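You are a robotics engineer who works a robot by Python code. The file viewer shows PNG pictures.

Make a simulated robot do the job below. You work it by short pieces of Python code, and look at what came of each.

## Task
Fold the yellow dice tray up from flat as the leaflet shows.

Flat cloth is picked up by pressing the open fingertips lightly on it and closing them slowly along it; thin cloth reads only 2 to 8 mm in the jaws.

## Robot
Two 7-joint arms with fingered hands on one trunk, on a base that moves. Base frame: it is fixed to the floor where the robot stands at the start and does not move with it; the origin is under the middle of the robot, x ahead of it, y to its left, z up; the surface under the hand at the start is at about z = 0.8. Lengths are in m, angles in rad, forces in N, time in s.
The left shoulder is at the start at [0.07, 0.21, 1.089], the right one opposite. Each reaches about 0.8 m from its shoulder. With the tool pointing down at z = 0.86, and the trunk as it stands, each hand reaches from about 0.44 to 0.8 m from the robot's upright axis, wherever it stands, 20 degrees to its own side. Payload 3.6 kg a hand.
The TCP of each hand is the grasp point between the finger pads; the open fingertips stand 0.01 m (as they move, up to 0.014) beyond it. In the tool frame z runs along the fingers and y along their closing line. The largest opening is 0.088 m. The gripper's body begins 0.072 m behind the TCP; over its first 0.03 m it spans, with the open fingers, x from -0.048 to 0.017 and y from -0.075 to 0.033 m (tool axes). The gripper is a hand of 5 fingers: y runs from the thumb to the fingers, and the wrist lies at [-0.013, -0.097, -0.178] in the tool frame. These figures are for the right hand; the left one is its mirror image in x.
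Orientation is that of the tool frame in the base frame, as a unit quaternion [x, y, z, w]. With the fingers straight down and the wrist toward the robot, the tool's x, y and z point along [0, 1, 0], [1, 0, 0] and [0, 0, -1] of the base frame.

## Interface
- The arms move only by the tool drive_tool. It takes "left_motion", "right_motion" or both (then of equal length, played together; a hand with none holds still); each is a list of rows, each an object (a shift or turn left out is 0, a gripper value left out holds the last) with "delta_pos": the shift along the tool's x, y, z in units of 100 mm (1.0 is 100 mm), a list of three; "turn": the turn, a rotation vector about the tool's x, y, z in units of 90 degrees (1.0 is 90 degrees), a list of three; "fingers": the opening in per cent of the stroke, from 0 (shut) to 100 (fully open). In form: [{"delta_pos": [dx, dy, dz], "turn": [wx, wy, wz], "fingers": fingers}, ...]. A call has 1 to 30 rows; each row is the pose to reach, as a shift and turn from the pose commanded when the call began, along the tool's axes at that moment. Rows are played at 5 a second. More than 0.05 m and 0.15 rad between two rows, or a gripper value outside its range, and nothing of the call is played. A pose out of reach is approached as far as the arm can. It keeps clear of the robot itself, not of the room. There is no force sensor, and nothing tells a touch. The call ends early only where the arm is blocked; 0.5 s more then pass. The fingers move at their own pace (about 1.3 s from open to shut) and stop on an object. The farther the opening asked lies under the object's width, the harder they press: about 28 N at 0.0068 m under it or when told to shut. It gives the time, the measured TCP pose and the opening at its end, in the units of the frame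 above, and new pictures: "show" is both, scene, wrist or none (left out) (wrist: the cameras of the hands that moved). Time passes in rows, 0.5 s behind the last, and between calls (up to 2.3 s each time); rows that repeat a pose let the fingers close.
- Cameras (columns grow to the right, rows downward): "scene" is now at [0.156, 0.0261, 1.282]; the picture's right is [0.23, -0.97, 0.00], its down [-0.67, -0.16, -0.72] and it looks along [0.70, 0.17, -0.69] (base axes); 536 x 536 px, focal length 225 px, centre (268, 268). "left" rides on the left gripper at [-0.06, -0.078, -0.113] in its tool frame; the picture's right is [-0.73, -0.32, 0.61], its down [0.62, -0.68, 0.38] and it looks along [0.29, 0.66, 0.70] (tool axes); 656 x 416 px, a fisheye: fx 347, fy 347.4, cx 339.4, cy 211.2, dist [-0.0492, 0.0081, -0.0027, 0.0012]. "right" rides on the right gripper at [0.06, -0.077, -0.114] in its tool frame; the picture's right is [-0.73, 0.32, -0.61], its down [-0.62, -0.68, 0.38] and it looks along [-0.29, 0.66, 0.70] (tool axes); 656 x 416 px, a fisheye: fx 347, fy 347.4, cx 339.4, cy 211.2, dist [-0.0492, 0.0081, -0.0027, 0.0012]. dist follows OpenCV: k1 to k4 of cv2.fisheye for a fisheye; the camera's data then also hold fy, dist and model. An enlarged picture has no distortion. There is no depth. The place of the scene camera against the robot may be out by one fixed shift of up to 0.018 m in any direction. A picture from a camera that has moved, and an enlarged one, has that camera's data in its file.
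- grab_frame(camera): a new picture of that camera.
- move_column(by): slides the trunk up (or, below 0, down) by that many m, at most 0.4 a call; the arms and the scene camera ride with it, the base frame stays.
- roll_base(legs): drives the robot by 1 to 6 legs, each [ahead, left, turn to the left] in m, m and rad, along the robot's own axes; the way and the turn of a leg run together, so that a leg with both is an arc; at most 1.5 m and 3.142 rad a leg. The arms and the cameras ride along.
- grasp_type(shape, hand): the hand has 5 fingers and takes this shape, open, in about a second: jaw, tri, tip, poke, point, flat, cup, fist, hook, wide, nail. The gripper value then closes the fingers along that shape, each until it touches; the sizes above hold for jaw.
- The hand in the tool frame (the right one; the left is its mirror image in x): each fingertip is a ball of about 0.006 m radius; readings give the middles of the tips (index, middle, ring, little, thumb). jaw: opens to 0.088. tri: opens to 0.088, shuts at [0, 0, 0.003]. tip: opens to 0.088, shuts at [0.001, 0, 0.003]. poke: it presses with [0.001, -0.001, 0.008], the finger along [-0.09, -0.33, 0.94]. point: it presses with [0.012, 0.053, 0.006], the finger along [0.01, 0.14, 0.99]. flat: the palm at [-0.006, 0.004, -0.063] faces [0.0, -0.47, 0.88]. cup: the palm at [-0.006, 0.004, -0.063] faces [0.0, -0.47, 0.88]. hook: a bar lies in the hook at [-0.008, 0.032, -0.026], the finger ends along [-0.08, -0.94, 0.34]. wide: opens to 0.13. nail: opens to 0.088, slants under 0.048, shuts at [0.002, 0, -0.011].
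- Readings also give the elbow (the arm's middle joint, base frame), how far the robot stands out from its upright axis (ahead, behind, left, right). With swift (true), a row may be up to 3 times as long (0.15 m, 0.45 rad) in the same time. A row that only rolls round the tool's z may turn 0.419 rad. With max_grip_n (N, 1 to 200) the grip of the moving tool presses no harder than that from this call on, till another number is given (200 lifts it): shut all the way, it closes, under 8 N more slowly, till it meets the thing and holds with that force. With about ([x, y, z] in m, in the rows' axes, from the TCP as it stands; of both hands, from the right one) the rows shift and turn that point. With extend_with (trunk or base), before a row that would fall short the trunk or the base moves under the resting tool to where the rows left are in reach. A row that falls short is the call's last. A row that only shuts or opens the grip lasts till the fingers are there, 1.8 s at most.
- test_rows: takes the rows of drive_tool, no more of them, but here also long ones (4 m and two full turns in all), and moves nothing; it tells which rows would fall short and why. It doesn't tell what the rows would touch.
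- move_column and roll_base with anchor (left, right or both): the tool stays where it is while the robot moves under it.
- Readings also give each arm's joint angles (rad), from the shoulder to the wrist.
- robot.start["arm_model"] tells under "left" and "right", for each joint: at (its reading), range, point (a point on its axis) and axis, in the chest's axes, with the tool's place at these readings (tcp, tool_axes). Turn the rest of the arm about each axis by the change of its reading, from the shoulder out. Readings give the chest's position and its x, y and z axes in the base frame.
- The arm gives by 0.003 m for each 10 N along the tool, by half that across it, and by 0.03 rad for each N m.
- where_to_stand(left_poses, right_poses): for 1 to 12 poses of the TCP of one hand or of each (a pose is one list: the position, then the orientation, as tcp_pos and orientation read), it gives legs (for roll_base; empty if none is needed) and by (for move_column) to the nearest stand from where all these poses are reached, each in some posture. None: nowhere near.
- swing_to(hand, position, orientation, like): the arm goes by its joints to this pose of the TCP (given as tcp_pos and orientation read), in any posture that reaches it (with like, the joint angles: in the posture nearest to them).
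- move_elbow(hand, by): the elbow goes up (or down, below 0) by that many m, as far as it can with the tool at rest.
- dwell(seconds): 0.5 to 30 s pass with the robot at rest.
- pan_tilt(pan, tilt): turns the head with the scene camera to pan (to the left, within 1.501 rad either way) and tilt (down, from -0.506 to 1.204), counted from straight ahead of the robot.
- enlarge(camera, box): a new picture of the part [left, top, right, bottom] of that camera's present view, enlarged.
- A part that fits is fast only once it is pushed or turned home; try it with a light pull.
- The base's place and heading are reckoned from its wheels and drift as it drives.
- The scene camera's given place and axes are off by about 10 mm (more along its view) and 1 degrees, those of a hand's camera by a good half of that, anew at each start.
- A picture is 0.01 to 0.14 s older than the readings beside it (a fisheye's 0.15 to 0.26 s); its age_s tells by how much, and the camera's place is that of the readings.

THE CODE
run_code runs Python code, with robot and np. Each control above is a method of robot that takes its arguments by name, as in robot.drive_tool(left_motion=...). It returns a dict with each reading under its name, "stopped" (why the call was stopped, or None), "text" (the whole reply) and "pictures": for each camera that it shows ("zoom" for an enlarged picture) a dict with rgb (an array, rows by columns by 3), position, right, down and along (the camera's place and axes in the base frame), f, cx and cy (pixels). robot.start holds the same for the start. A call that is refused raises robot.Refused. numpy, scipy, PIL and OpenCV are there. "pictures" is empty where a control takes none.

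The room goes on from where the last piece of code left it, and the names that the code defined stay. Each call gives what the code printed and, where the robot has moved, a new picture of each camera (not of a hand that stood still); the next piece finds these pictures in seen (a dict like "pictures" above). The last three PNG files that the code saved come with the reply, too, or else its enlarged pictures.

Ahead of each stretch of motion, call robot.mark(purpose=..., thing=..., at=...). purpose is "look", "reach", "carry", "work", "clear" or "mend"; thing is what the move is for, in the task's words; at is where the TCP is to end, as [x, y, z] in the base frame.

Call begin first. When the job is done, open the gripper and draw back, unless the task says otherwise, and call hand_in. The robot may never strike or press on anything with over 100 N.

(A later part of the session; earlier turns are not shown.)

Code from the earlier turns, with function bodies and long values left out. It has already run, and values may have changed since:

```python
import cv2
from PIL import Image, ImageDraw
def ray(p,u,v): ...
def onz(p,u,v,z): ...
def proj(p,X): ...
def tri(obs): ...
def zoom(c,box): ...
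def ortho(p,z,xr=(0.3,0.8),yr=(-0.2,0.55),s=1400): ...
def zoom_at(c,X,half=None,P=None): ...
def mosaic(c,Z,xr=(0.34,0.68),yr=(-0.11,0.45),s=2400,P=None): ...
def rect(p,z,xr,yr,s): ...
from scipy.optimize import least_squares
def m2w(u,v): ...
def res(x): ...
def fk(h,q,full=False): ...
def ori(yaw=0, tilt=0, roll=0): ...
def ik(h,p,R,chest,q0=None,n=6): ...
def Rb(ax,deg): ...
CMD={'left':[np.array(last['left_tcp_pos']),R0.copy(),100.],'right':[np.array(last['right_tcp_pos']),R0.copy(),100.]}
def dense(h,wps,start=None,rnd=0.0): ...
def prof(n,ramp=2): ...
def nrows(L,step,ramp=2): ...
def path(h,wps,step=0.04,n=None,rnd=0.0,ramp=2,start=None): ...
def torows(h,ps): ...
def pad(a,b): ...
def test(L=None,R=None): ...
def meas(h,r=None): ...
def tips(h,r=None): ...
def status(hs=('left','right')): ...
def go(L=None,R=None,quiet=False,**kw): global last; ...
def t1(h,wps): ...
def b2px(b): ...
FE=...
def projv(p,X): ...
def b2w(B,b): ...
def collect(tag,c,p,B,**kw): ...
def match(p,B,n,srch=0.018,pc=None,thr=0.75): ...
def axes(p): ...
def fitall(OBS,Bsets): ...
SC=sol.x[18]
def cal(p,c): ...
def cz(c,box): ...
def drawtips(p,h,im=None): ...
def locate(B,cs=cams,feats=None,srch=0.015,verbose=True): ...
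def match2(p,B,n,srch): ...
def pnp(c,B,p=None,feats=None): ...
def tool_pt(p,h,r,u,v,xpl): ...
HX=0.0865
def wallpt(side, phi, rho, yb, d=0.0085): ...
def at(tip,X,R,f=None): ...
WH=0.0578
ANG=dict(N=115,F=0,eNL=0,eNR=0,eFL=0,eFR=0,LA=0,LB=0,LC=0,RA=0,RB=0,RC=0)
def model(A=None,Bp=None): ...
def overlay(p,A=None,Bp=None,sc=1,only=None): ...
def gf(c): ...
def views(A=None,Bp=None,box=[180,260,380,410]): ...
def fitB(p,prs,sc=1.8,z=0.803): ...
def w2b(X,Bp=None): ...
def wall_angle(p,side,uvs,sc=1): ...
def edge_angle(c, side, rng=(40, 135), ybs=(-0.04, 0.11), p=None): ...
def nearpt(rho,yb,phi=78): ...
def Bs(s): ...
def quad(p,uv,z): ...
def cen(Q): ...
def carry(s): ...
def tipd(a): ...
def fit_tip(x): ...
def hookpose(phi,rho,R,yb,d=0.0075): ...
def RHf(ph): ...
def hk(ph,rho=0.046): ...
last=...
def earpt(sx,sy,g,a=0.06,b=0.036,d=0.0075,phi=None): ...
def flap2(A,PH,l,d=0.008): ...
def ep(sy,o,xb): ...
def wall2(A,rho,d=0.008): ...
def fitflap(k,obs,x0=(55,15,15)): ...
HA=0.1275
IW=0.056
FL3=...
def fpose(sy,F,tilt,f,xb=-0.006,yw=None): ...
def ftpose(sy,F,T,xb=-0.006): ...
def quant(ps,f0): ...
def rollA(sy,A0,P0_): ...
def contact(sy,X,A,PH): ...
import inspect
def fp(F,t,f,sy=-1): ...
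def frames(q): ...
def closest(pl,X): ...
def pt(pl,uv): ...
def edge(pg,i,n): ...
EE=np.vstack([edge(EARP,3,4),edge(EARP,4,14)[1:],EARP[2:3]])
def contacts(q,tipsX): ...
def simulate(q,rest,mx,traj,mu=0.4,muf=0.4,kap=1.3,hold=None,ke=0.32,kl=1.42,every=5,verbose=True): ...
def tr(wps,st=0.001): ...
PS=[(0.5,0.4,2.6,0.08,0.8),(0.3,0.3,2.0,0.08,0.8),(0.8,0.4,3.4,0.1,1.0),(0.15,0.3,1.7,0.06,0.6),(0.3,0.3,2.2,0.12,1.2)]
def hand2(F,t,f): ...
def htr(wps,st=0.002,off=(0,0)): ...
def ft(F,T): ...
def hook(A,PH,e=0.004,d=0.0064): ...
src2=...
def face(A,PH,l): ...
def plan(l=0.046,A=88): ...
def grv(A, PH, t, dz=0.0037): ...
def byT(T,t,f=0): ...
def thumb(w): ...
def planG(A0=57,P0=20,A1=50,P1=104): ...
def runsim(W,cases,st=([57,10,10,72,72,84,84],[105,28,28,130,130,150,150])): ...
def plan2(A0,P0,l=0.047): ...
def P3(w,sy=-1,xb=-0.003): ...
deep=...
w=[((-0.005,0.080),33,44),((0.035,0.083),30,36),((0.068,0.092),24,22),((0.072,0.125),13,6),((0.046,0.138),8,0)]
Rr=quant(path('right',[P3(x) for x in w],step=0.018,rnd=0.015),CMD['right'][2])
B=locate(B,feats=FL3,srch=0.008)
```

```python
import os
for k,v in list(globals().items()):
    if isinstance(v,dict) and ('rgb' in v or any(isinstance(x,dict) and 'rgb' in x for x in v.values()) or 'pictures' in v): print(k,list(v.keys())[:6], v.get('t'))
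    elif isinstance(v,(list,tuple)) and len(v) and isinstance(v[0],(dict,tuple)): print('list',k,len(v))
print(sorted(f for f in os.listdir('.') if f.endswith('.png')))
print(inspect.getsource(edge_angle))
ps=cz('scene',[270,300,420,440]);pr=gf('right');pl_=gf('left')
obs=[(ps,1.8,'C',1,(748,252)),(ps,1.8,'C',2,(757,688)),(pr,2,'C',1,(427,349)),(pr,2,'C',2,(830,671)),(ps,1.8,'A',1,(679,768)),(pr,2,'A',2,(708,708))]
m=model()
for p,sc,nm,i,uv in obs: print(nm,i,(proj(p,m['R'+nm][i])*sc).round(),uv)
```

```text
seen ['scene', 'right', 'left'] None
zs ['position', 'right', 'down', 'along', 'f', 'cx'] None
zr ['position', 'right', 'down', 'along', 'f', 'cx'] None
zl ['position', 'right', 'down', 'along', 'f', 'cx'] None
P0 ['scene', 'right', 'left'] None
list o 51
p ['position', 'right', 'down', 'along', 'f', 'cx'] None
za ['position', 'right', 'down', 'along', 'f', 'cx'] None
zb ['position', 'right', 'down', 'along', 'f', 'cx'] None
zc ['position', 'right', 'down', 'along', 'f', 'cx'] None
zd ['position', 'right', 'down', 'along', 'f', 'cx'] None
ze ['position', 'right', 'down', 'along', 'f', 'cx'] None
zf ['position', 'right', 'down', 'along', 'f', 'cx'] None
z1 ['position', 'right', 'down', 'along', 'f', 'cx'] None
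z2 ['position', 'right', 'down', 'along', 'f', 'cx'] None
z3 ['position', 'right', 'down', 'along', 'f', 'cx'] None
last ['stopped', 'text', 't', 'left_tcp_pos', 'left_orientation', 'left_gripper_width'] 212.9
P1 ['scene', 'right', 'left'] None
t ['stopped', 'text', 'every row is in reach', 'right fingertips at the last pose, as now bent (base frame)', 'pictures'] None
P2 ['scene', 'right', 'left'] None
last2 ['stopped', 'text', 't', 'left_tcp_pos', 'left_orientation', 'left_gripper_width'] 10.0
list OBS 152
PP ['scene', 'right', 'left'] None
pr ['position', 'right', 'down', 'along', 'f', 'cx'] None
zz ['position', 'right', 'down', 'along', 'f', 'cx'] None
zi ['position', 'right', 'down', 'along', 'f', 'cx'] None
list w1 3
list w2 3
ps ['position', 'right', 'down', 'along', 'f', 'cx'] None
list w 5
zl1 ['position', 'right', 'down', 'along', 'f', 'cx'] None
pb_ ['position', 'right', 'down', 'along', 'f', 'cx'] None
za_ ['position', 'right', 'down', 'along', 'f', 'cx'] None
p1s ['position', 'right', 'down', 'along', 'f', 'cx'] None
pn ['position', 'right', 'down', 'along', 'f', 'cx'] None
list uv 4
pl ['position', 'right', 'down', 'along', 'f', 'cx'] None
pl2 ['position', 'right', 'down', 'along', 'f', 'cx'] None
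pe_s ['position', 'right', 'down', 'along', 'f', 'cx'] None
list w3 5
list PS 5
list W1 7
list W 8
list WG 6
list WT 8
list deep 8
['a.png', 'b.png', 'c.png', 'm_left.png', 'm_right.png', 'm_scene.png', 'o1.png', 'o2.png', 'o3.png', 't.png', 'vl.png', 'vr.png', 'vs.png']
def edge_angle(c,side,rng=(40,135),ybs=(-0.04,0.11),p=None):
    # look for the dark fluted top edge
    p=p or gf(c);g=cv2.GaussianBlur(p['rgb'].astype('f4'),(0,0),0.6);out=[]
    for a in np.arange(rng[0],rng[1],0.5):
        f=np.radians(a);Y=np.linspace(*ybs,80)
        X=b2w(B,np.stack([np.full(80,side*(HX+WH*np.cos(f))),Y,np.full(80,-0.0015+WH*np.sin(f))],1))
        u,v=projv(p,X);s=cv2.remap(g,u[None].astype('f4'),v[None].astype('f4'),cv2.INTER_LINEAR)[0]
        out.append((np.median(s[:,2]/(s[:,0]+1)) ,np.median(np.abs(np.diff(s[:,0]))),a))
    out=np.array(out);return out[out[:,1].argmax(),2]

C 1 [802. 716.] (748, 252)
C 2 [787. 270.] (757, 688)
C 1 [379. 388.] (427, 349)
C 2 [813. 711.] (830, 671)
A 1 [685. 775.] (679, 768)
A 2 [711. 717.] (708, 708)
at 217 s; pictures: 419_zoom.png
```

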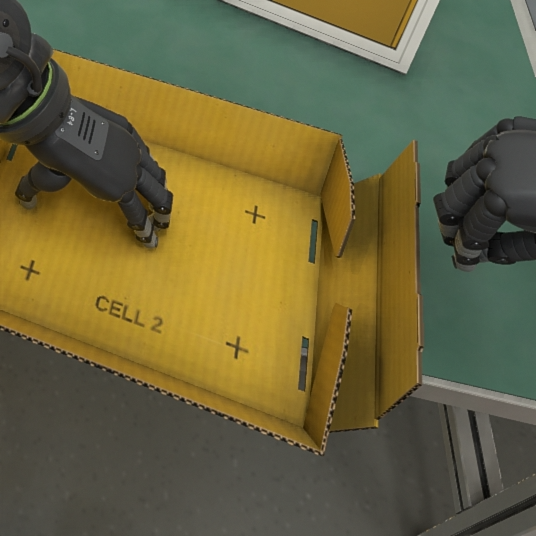

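```python
obs=[(ps,1.8,'C',2,(748,252)),(ps,1.8,'C',1,(757,688)),(pr,2,'C',1,(427,349)),(pr,2,'C',2,(830,671)),(ps,1.8,'A',1,(679,768)),(pr,2,'A',2,(708,708))]
fitflap('R',obs)
names=['zl1','pb_','za_','p1s','pn','pl','pl2','pe_s','p','zz','zi','za']
ims=[]
for n in names:
    im=Image.fromarray(globals()[n]['rgb']);im.thumbnail((480,480));c=Image.new('RGB',(480,480));c.paste(im);ImageDraw.Draw(c).text((5,5),n,fill=(255,0,0));ims.append(np.array(c))
Image.fromarray(np.vstack([np.hstack(ims[i:i+4]) for i in (0,4,8)])).save('a.png')
import glob
print(os.getcwd(),len(glob.glob('**/*',recursive=True)),glob.glob('**/*',recursive=True)[:30])
```

```text
[61.1 14.2 12.7] [ 0.2  0.7  0.7 -1.5  2.9 -6.2 -1.1 -1.3 -0.5 -1.4  0.4  4.7  0.5]
/workdir/runs/start0 890 ['o3.png', 'vl.png', 'now.json', 't.png', 'vs.png', 'm_right.png', 'a.png', 'c.png', 'm_left.png', 'o1.png', 'vr.png', 'printed.txt', 'o2.png', 'pics', 'm_scene.png', 'b.png', 'pics/011_zoom.png', 'pics/001_scene.png', 'pics/408_zoom.png', 'pics/252_zoom.png', 'pics/176_zoom.json', 'pics/090_zoom.json', 'pics/050_zoom.json', 'pics/277_zoom.json', 'pics/371_left.png', 'pics/390_left.json', 'pics/151_right.png', 'pics/142_left.json', 'pics/229_right.json', 'pics/233_left.json']
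at 217 s; pictures: a.png
```

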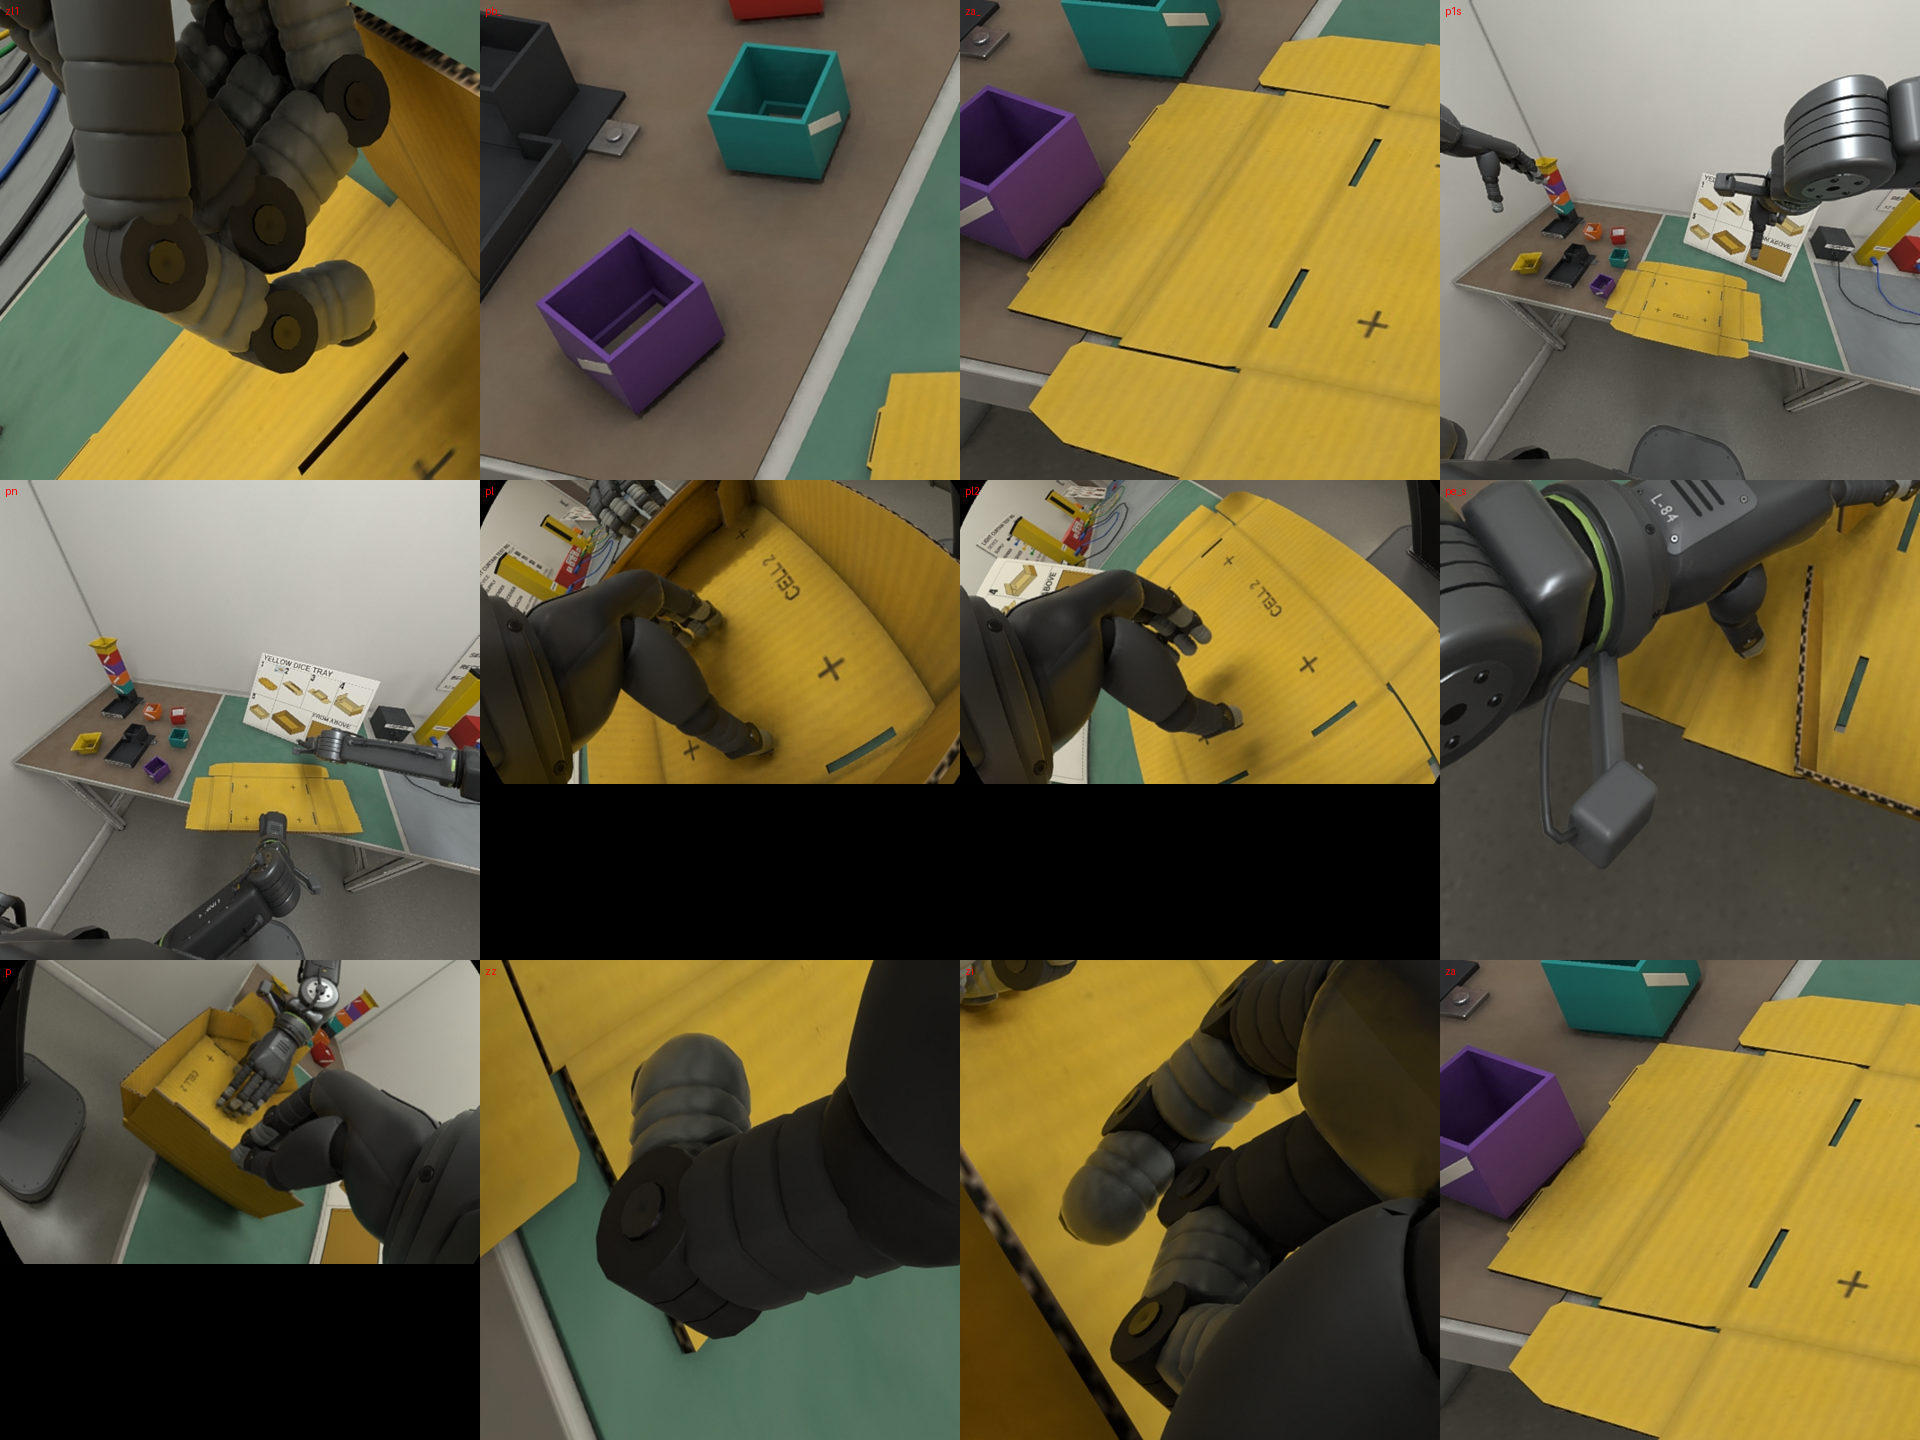

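```python
fs=sorted(glob.glob('pics/*_scene.png'));print(len(fs),[f[5:8] for f in fs])
sel=[];lastim=None
for f in fs[-70:]:
    a=np.array(Image.open(f).convert('RGB')).astype(float)
    g=cv2.GaussianBlur(a,(0,0),2)
    if lastim is None or (np.abs(g-lastim).max(2)>25).sum()>150: sel.append(f);lastim=g
print(sel)
ims=[]
for f in sel[-16:]:
    im=Image.open(f).convert('RGB').crop((225,290,405,440)).resize((480,400),Image.LANCZOS);ImageDraw.Draw(im).text((5,5),f,fill=(255,0,0));ims.append(np.array(im))
while len(ims)%4: ims.append(ims[0]*0)
Image.fromarray(np.vstack([np.hstack(ims[i:i+4]) for i in range(0,len(ims),4)])).save('a.png')
```

```text
81 ['000', '001', '065', '068', '070', '081', '084', '092', '094', '097', '098', '101', '104', '112', '115', '117', '120', '122', '126', '128', '131', '136', '146', '152', '154', '161', '163', '167', '170', '173', '179', '181', '184', '191', '195', '199', '205', '210', '216', '218', '221', '224', '226', '235', '243', '249', '254', '260', '263', '269', '274', '280', '286', '288', '290', '296', '298', '300', '306', '310', '316', '319', '324', '325', '333', '339', '345', '354', '356', '358', '361', '367', '370', '376', '382', '384', '390', '405', '410', '412', '418']
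['pics/101_scene.png', 'pics/112_scene.png', 'pics/117_scene.png', 'pics/126_scene.png', 'pics/128_scene.png', 'pics/146_scene.png', 'pics/154_scene.png', 'pics/163_scene.png', 'pics/170_scene.png', 'pics/181_scene.png', 'pics/199_scene.png', 'pics/210_scene.png', 'pics/235_scene.png', 'pics/243_scene.png', 'pics/249_scene.png', 'pics/254_scene.png', 'pics/263_scene.png', 'pics/274_scene.png', 'pics/280_scene.png', 'pics/286_scene.png', 'pics/290_scene.png', 'pics/300_scene.png', 'pics/310_scene.png', 'pics/324_scene.png', 'pics/333_scene.png', 'pics/339_scene.png', 'pics/354_scene.png', 'pics/358_scene.png', 'pics/370_scene.png', 'pics/382_scene.png', 'pics/384_scene.png', 'pics/405_scene.png', 'pics/412_scene.png']
at 217 s; pictures: a.png
```

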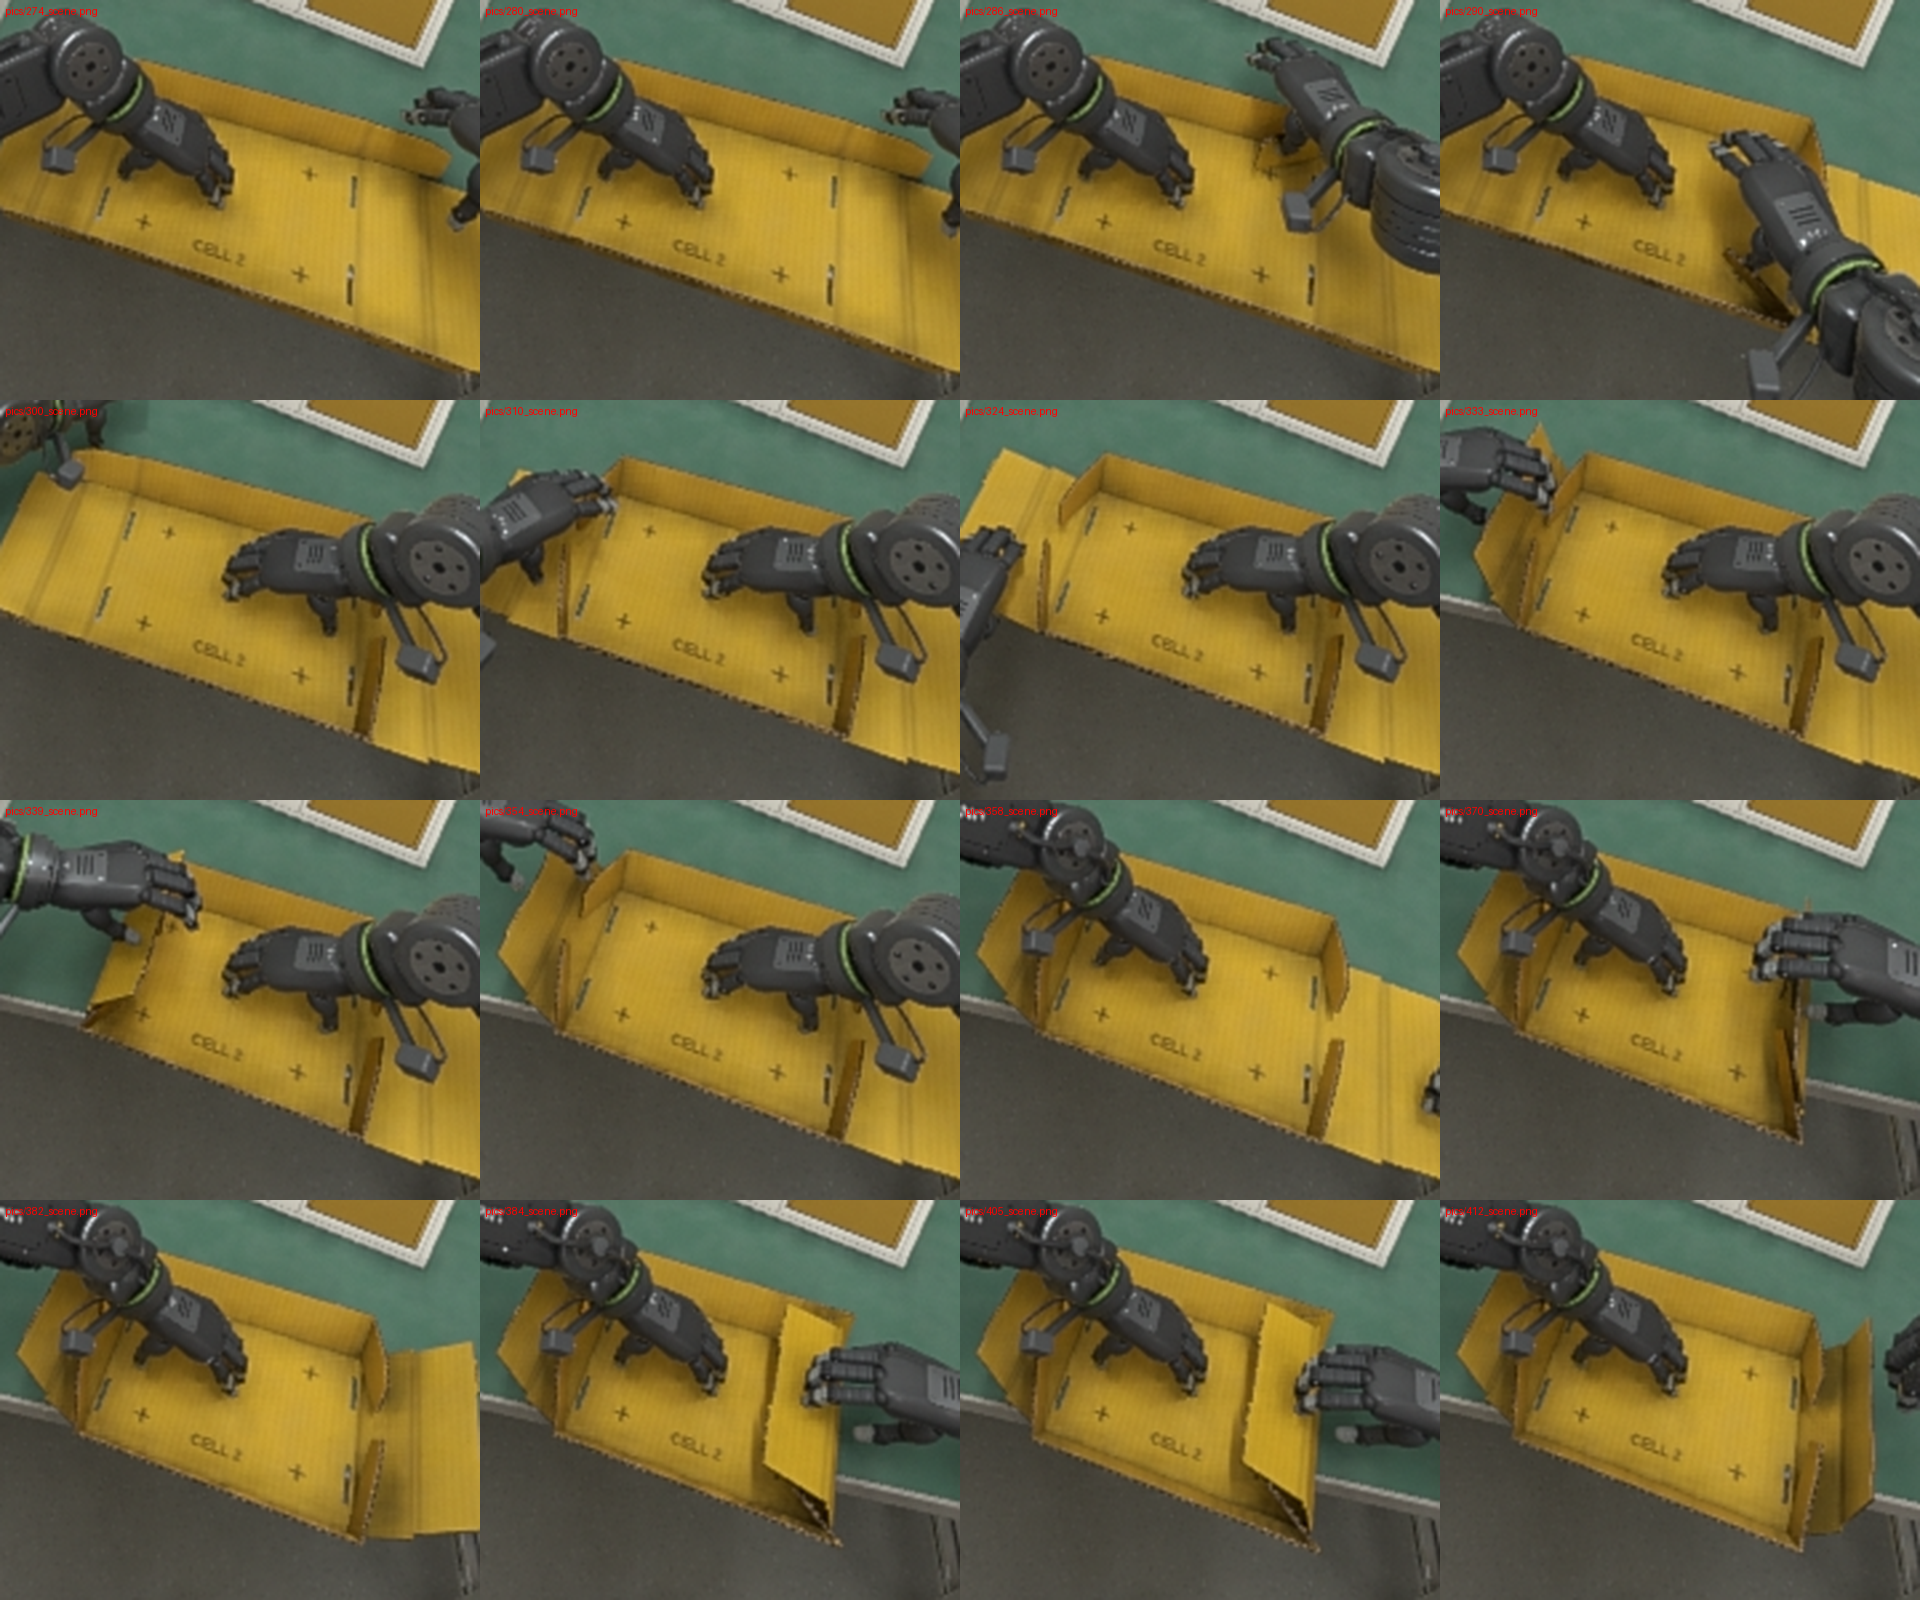

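```python
import json
def loadp(f):
    j=json.load(open(f[:-3]+'json'));p={k:(np.array(v) if isinstance(v,list) else v) for k,v in j.items()};p['rgb']=np.array(Image.open(f).convert('RGB'));return p
print(json.load(open('pics/412_scene.json')))
def locp(p,B0):
    src=[];dst=[]
    for n in FL3:
        m=match2(p,B0,n,0.012)
        if m is not None: src.append(FE[n]*SC);dst.append(m)
    if len(src)<2: return None
    src=np.array(src);dst=np.array(dst)
    s=least_squares(lambda x:((b2w([x[0],x[1],0,x[2]],src)[:,:2]-dst)/0.001).ravel(),[B0[0],B0[1],B0[3]],loss='cauchy');return np.array([s.x[0],s.x[1],B0[2],s.x[2]])
def wallang(p,Bp,side,ybs):
    g=cv2.GaussianBlur(p['rgb'].astype('f4'),(0,0),0.5);o=[];As=np.arange(50,92,0.25)
    for a in As:
        f=np.radians(a);Y=np.linspace(*ybs,120);X=b2w(Bp,np.stack([np.full(120,side*(HX+WH*np.cos(f))),Y,np.full(120,-0.0015+WH*np.sin(f))],1))
        u,v=projv(p,X);s=cv2.remap(g,u[None].astype('f4'),v[None].astype('f4'),cv2.INTER_LINEAR)[0];o.append(np.mean(s[:,0]-s[:,2]))
    o=np.array(o);lo,hi=o[:12].mean(),o.max();k=np.argmax(o>lo+0.5*(hi-lo));return As[k]
for f in fs[-31:]:
    try:
        p=cal(loadp(f),'scene');Bp=locp(p,B)
        print(f[5:8],None if Bp is None else (np.round(Bp,4),wallang(p,Bp,-1,(-0.05,0.08)),wallang(p,Bp,1,(-0.04,0.0))))
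    except Exception as e: print(f,e)
```

```text
{'position': [0.1545, 0.094, 1.433], 'right': [0.2293, -0.9734, -0.0004], 'down': [-0.6704, -0.1576, -0.725], 'along': [0.7057, 0.1665, -0.6887], 'f': 224.9, 'cx': 268.0, 'cy': 268.0, 'age_s': 0.049}
274 (array([ 0.4381,  0.0542,  0.803 , -0.098 ]), np.float64(77.0), np.float64(78.5))
280 (array([ 0.4382,  0.0541,  0.803 , -0.099 ]), np.float64(77.0), np.float64(78.5))
286 (array([ 0.4379,  0.054 ,  0.803 , -0.0997]), np.float64(77.25), np.float64(73.25))
288 (array([ 0.4378,  0.054 ,  0.803 , -0.1009]), np.float64(77.25), np.float64(73.25))
290 (array([ 0.4371,  0.054 ,  0.803 , -0.1099]), np.float64(76.75), np.float64(71.5))
296 (array([ 0.4371,  0.054 ,  0.803 , -0.1099]), np.float64(76.25), np.float64(71.5))
298 (array([ 0.4371,  0.054 ,  0.803 , -0.1099]), np.float64(75.0), np.float64(71.5))
300 (array([ 0.438 ,  0.0546,  0.803 , -0.1008]), np.float64(74.25), np.float64(72.75))
306 (array([ 0.4381,  0.0545,  0.803 , -0.0996]), np.float64(74.0), np.float64(73.0))
310 (array([ 0.439 ,  0.055 ,  0.803 , -0.1051]), np.float64(74.75), np.float64(72.75))
316 (array([ 0.439 ,  0.055 ,  0.803 , -0.1051]), np.float64(74.75), np.float64(72.75))
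319 (array([ 0.439 ,  0.055 ,  0.803 , -0.1051]), np.float64(74.75), np.float64(72.75))
324 (array([ 0.4412,  0.0554,  0.803 , -0.1224]), np.float64(74.75), np.float64(73.0))
325 (array([ 0.4412,  0.0557,  0.803 , -0.1237]), np.float64(74.5), np.float64(72.75))
333 (array([ 0.4424,  0.0559,  0.803 , -0.1374]), np.float64(74.25), np.float64(72.25))
339 None
345 None
354 (array([ 0.4425,  0.0561,  0.803 , -0.1338]), np.float64(70.5), np.float64(68.25))
356 (array([ 0.4425,  0.0561,  0.803 , -0.1342]), np.float64(70.5), np.float64(68.25))
358 (array([ 0.4423,  0.0559,  0.803 , -0.137 ]), np.float64(70.5), np.float64(68.25))
361 (array([ 0.4423,  0.0559,  0.803 , -0.137 ]), np.float64(70.5), np.float64(68.25))
367 (array([ 0.4423,  0.0559,  0.803 , -0.1372]), np.float64(70.5), np.float64(68.25))
370 (array([ 0.4424,  0.0557,  0.803 , -0.1352]), np.float64(70.5), np.float64(68.25))
376 (array([ 0.4422,  0.0555,  0.803 , -0.1378]), np.float64(70.25), np.float64(67.75))
382 (array([ 0.4423,  0.0555,  0.803 , -0.1372]), np.float64(69.75), np.float64(67.75))
384 (array([ 0.4426,  0.0559,  0.803 , -0.1372]), np.float64(67.25), np.float64(66.0))
390 (array([ 0.4422,  0.0557,  0.803 , -0.1425]), np.float64(65.75), np.float64(64.25))
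405 (array([ 0.4426,  0.056 ,  0.803 , -0.1323]), np.float64(62.75), np.float64(63.25))
410 (array([ 0.4426,  0.0559,  0.803 , -0.1372]), np.float64(61.5), np.float64(62.25))
412 (array([ 0.4424,  0.0557,  0.803 , -0.1365]), np.float64(64.25), np.float64(64.0))
418 (array([ 0.4424,  0.0557,  0.803 , -0.1365]), np.float64(64.25), np.float64(64.0))
at 217 s; pictures: none, as the robot has not moved
```

```python
src3=src2.replace("rest=np.maximum(rest,0.61*(mx-np.radians(11)))","rest=np.maximum(rest,0.61*(mx-np.radians(21.6)))").replace("g=K*(qq-rest)+0.05*dq","g=K*(qq-rest)+0.05*dq\n                vv=qq-q0;nn=np.sqrt(vv*vv+3e-4**2);e+=(K*0.113*nn).sum();g=g+K*0.113*vv/nn")
src3=src3.replace("if hold is not None and qq[4]<np.radians(hold): e+=25*(qq[4]-np.radians(hold))**2;g[4]+=50*(qq[4]-np.radians(hold))","for j in (hold or ()):\n                    x=qq[j]-np.radians(90.5)\n                    if x<0: e+=25*x*x;g[j]+=50*x")
exec(src3)
def refof(mx): return np.maximum(0,0.61*(np.array(mx,float)-21.6))
oldW=[(flap2(56,12,.040),35,100),(flap2(75,24,.041),36,96),(flap2(96.5,38,.035,0.0075),39,75),(flap2(105.4,54.6,.026,0.0075),33,59)]
TT=htr(oldW);i1=len(htr(oldW[:3]))-1;mx0=[96,20,20,137,137,138,138]
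for muf,mu,kap,ke,kl in [(0.4,0.4,1.0,0.32,1.42),(0.4,0.4,1.5,0.32,1.42),(0.4,0.4,2.0,0.32,1.42),(0.4,0.4,2.0,0.16,1.42),(0.6,0.4,2.6,0.32,1.42),(0.25,0.25,1.7,0.16,1.0)]:
    q,rs,mx,o=simulate([52,6,6,70,68,78,78],refof(mx0),mx0,TT,mu=mu,muf=muf,kap=kap,ke=ke,kl=kl,verbose=False)
    print((muf,mu,kap,ke,kl),o[i1][0].round(0),o[i1][1],'->',q.round(0),o[-1][1])
```

```text
(0.4, 0.4, 1.0, 0.32, 1.42) [ 93.  24.  21.  70.  69.  99. 100.] [(0, 0.037)] -> [ 95.  38.  34.  74.  74. 109. 109.] [(0, 0.034)]
(0.4, 0.4, 1.5, 0.32, 1.42) [ 94.  23.  19.  70.  69. 102. 101.] [(0, 0.036)] -> [ 98.  39.  30.  73.  73. 114. 114.] [(0, 0.032)]
(0.4, 0.4, 2.0, 0.32, 1.42) [ 96.  21.  17.  70.  68. 107. 106.] [(0, 0.035)] -> [ 99.  37.  29.  72.  72. 117. 117.] [(0, 0.031)]
(0.4, 0.4, 2.0, 0.16, 1.42) [100.  16.  12.  70.  68. 119. 117.] [(0, 0.034)] -> [103.  35.  24.  70.  69. 125. 123.] [(0, 0.028)]
(0.6, 0.4, 2.6, 0.32, 1.42) [100.  17.  13.  71.  68. 117. 115.] [(0, 0.034)] -> [102.  36.  25.  70.  70. 122. 122.] [(0, 0.029)]
(0.25, 0.25, 1.7, 0.16, 1.0) [ 98.  19.  15.  70.  68. 113. 111.] [(0, 0.034)] -> [101.  37.  26.  70.  70. 121. 121.] [(0, 0.029)]
at 217 s; pictures: none, as the robot has not moved
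```

```python
def contacts(q,tipsX):
    P=frames(q);C=[]
    def add(n1,uv1,X,n2,rad):
        cu=closest(P[n2],X);Y=pt(P[n2],cu);d=np.linalg.norm(X-Y,axis=1);k=d.argmin()
        if d[k]<rad+0.002: C.append((n1,uv1[k],X[k],n2,cu[k],(X[k]-Y[k])/d[k],d[k]-rad))
    for j in (0,1):
        e='e%d'%j;X=pt(P[e],EE)
        for nm in 'ABC':
            add(e,EE,X,nm,0.003)
            uv=edge(P[nm][3],3 if j==0 else 1,24 if nm!='B' else 2)
            if nm=='A': uv=uv[uv[:,1]>0.006]
            add(nm,uv,pt(P[nm],uv),e,0.003)
    for nm in 'ABC':
        for lo,hi in ((0,len(tipsX)-1),(len(tipsX)-1,len(tipsX))):
            X=tipsX[lo:hi];cu=closest(P[nm],X);Y=pt(P[nm],cu);d=np.linalg.norm(X-Y,axis=1);k=d.argmin()
            if d[k]<0.0095: C.append((lo+k,None,X[k],nm,cu[k],(X[k]-Y[k])/d[k],d[k]-0.0075))
    return C and (P,C) or (P,C)
PS2=[(0.4,0.4,2.0,0.16,1.42),(0.4,0.4,1.6,0.1,1.0),(0.5,0.5,2.4,0.32,1.42)]
for muf,mu,kap,ke,kl in PS2:
    q,rs,mx,o=simulate([52,6,6,70,68,78,78],refof(mx0),mx0,TT,mu=mu,muf=muf,kap=kap,ke=ke,kl=kl,verbose=False)
    print((muf,mu,kap,ke,kl),o[i1][0].round(0),o[i1][1],'->',q.round(0),o[-1][1])
def run2(W,q0,mx,cases,skip=2,**kw):
  for (muf,mu,kap,ke,kl) in cases:
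    TT=htr(W);ks=[len(htr(W[:i+1]))-1 for i in range(1,len(W))]
    print(' ',(muf,mu,kap,ke,kl))
    r=simulate(q0,refof(mx),mx,TT,mu=mu,muf=muf,kap=kap,ke=ke,kl=kl,verbose=False,**kw)
    for i in ks[skip:]: print('    ',i,r[3][i][0].round(0),r[3][i][1],{str(a[0])+a[1]:float(round(v,1)) for a,v in r[3][i][2].items() if v>0.5})
g0=grv(61,27,8)
GW=[(g0[0]+[0,0.004],8,0),g0,grv(66,56,5),grv(70,80,-4),grv(76,94,-12),grv(81,100,-15),byT(face(84,115,0.049),-15),byT(face(85,132,0.048),-15)]
mx1=[110,33,33,137,137,150,150]
for ph in (64,77):
    print('walls',ph);run2(GW,[61,14,13,ph,ph,84,84],mx1,[PS2[0],PS2[2]])
```

```text
(0.4, 0.4, 2.0, 0.16, 1.42) [100.  16.  13.  69.  68. 116. 116.] [(0, 0.034)] -> [102.  36.  24.  69.  69. 122. 122.] [(0, 0.028)]
(0.4, 0.4, 1.6, 0.1, 1.0) [100.  17.  13.  70.  69. 114. 115.] [(0, 0.034)] -> [102.  37.  24.  70.  70. 123. 122.] [(0, 0.028)]
(0.5, 0.5, 2.4, 0.32, 1.42) [ 99.  18.  14.  70.  69. 114. 112.] [(0, 0.034)] -> [101.  36.  26.  71.  70. 121. 120.] [(0, 0.029)]
walls 64
  (0.4, 0.4, 2.0, 0.16, 1.42)
     33 [70. 41. 39. 66. 66. 88. 88.] [(0, 0.056), (24, 0.052)] {'fC': 2.8, 'tC': 2.0}
     42 [ 76.  48.  48.  74.  74. 105. 105.] [(0, 0.056), (24, 0.051)] {'e0C': 1.4, 'e1C': 1.4, 'fC': 3.1, 'tC': 3.3}
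     47 [ 82.  51.  51.  80.  80. 114. 114.] [(0, 0.056), (24, 0.049)] {'e0C': 2.1, 'e1C': 2.1, 'fC': 0.5, 'tC': 5.3}
     53 [ 86.  57.  56.  90.  90. 113. 113.] [(0, 0.056), (24, 0.047)] {'e0C': 1.6, 'e1C': 1.6, 'tC': 5.0}
     60 [88. 68. 63. 82. 82. 90. 90.] [(24, 0.045)] {'e0B': 0.7, 'e0C': 0.8, 'e1B': 0.7, 'e1C': 0.8, 'tC': 3.6}
  (0.5, 0.5, 2.4, 0.32, 1.42)
     33 [70. 41. 40. 66. 66. 88. 88.] [(0, 0.056), (24, 0.052)] {'e0C': 0.6, 'e1C': 0.6, 'fC': 3.7, 'tC': 2.4}
     42 [ 77.  46.  49.  74.  74. 103. 103.] [(0, 0.056), (24, 0.051)] {'e0C': 2.4, 'e1C': 2.4, 'fC': 4.7, 'tC': 4.3}
     47 [ 82.  49.  52.  80.  80. 111. 111.] [(0, 0.056), (24, 0.049)] {'e0C': 2.9, 'e1C': 2.9, 'fC': 1.4, 'tC': 6.6}
     53 [ 86.  57.  57.  89.  89. 111. 111.] [(0, 0.056), (24, 0.047)] {'e0C': 1.8, 'e1C': 1.8, 'tC': 5.8}
     60 [88. 68. 63. 82. 82. 90. 90.] [(24, 0.045)] {'e0B': 0.8, 'e0C': 0.9, 'e1B': 0.8, 'e1C': 0.9, 'tC': 4.3}
walls 77
  (0.4, 0.4, 2.0, 0.16, 1.42)
     33 [70. 42. 39. 76. 76. 83. 83.] [(0, 0.056), (24, 0.053)] {'fC': 2.6, 'tC': 1.9}
     42 [77. 46. 49. 77. 77. 90. 90.] [(0, 0.056), (24, 0.051)] {'e0C': 1.6, 'e1C': 1.6, 'fC': 2.7, 'tC': 2.9}
     47 [82. 49. 52. 80. 80. 97. 97.] [(0, 0.056), (24, 0.049)] {'e0C': 1.7, 'e1C': 1.7, 'tC': 3.9}
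     53 [86. 57. 57. 84. 84. 97. 97.] [(0, 0.056), (24, 0.047)] {'e0C': 1.1, 'e1C': 1.1, 'tC': 3.7}
     60 [88. 67. 64. 82. 82. 90. 90.] [(24, 0.045)] {'e0B': 0.7, 'e0C': 0.9, 'e1B': 0.7, 'e1C': 0.9, 'tC': 3.6}
  (0.5, 0.5, 2.4, 0.32, 1.42)
     33 [70. 41. 39. 76. 76. 83. 83.] [(0, 0.056), (24, 0.052)] {'fC': 3.4, 'tC': 2.1}
     42 [77. 46. 50. 77. 77. 90. 90.] [(0, 0.056), (24, 0.051)] {'e0C': 2.4, 'e1C': 2.4, 'fC': 3.8, 'tC': 3.6}
     47 [82. 48. 53. 80. 80. 96. 96.] [(0, 0.056), (24, 0.049)] {'e0C': 2.3, 'e1C': 2.3, 'tC': 4.9}
     53 [86. 56. 57. 84. 84. 97. 97.] [(0, 0.056), (24, 0.047)] {'e0C': 1.1, 'e1C': 1.1, 'tC': 4.3}
     60 [88. 68. 63. 82. 82. 90. 90.] [(24, 0.045)] {'e0B': 0.8, 'e0C': 1.0, 'e1B': 0.8, 'e1C': 1.0, 'tC': 4.3}
at 217 s; pictures: none, as the robot has not moved
```

```python
ANG.update(N=64,F=64,eNR=82,eFR=82)
z1=cz('right',[190,150,370,330]);z2=cz('scene',[360,335,430,415])
overlay(z1,sc=1.5,only=['RA','RB','RC']).save('a.png');overlay(z2,sc=1.8,only=['RA','RB','RC','eNR','eFR','N','F']).save('b.png')
print(flap2(61.1,26.9,IW,0))
```

```text
[0.0322 0.1137]
at 219 s; pictures: a.png, b.png
```

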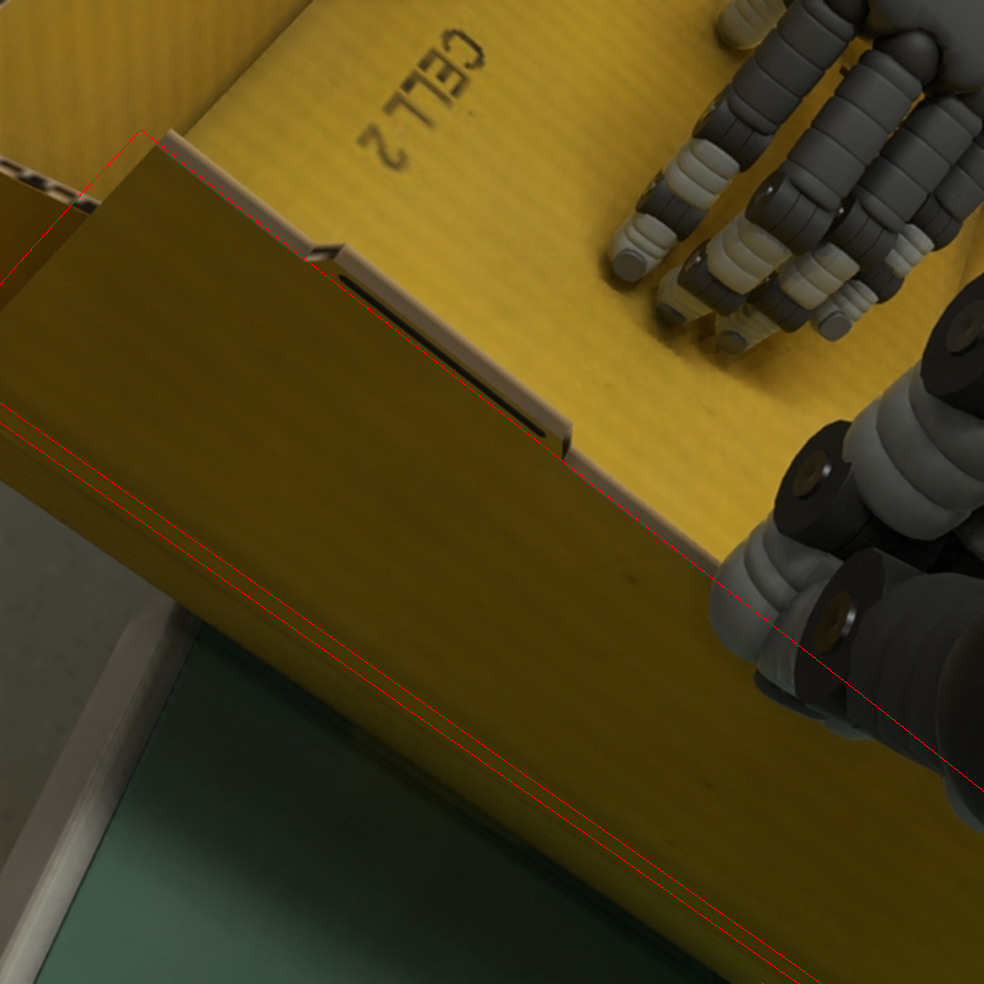

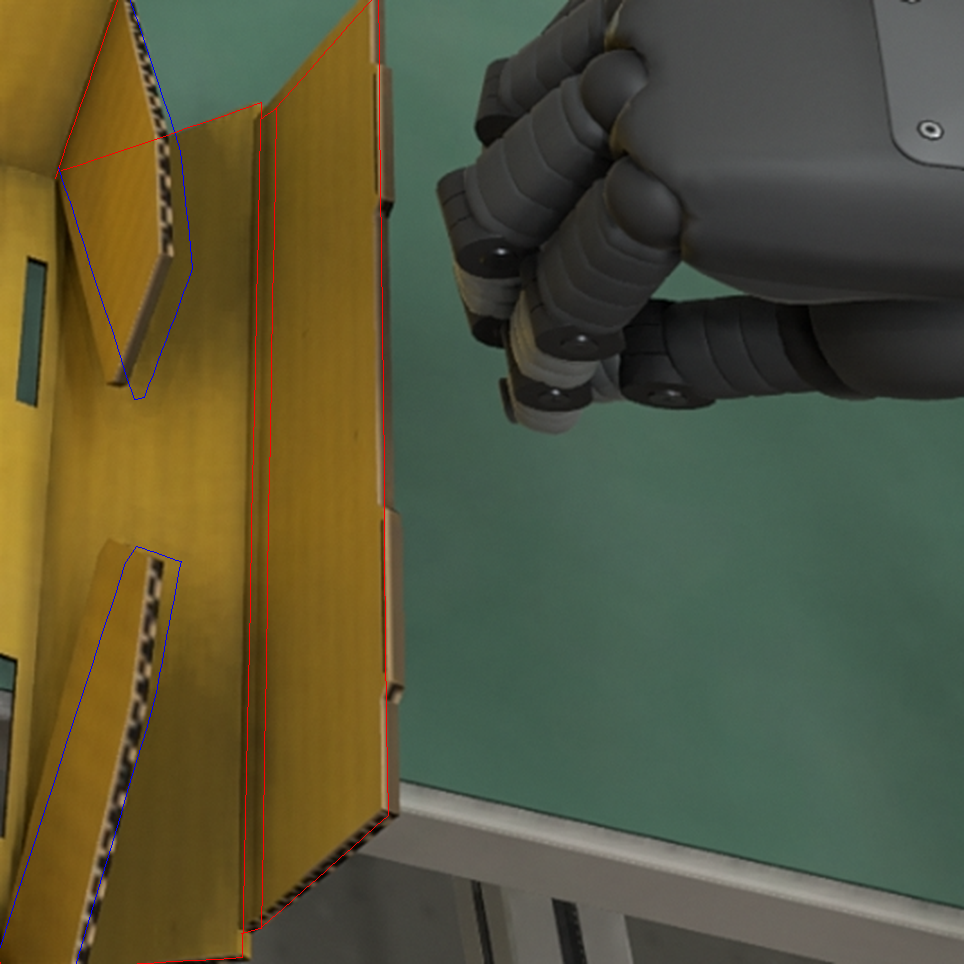

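```python
g0=grv(61.5,27,8)
pre=(g0[0]+[0,0.008],8,2)
Rr=path('right',[P3(pre)],n=4);Rr=[[p,R,2.0] for p,R,f in Rr]
robot.mark(purpose='reach',thing='tip edge of the right inner wall of the yellow dice tray',at=list(map(float,Rr[-1][0])))
go(R=Rr)
def e2(X,sy=-1): b=w2b(X);return np.round([b[0],sy*b[1]-HA,b[2]+0.0015],4)
print([e2(t) for t in tips('right')],last['right_fingertips'])
z1=cz('right',[270,200,400,330]);z2=cz('scene',[365,335,415,385])
overlay(z1,sc=1.5,only=['RC']).save('a.png');overlay(z2,sc=1.8,only=['RC']).save('b.png')
```

```text
right pos [ 0.4177 -0.1025  0.9304] err mm [0.1 0.5 0.5] rot deg [ 0.  -0.2 -0.2] w 0.0021 q [0.585, 1.068, -0.853, 1.958, 1.693, -0.979, -0.89]
   tips tool [0.0051, 0.0071, 0.003] [-0.009, 0.0065, 0.0035] [0.0002, -0.0073, 0.0027] world idx [ 0.4137 -0.0944  0.9284] th [ 0.4166 -0.1093  0.9267]
[array([-0.008 ,  0.0252,  0.1269]), array([0.0061, 0.0257, 0.1264]), array([0.0198, 0.0261, 0.1302]), array([0.0328, 0.0254, 0.1407]), array([-0.0032,  0.0395,  0.1252])] [[0.0051, 0.0071, 0.003], [-0.009, 0.0065, 0.0035], [-0.0228, 0.0067, -0.0003], [-0.0358, 0.0089, -0.0105], [0.0002, -0.0073, 0.0027]]
at 220 s; pictures: scene, right, a.png, b.png
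```

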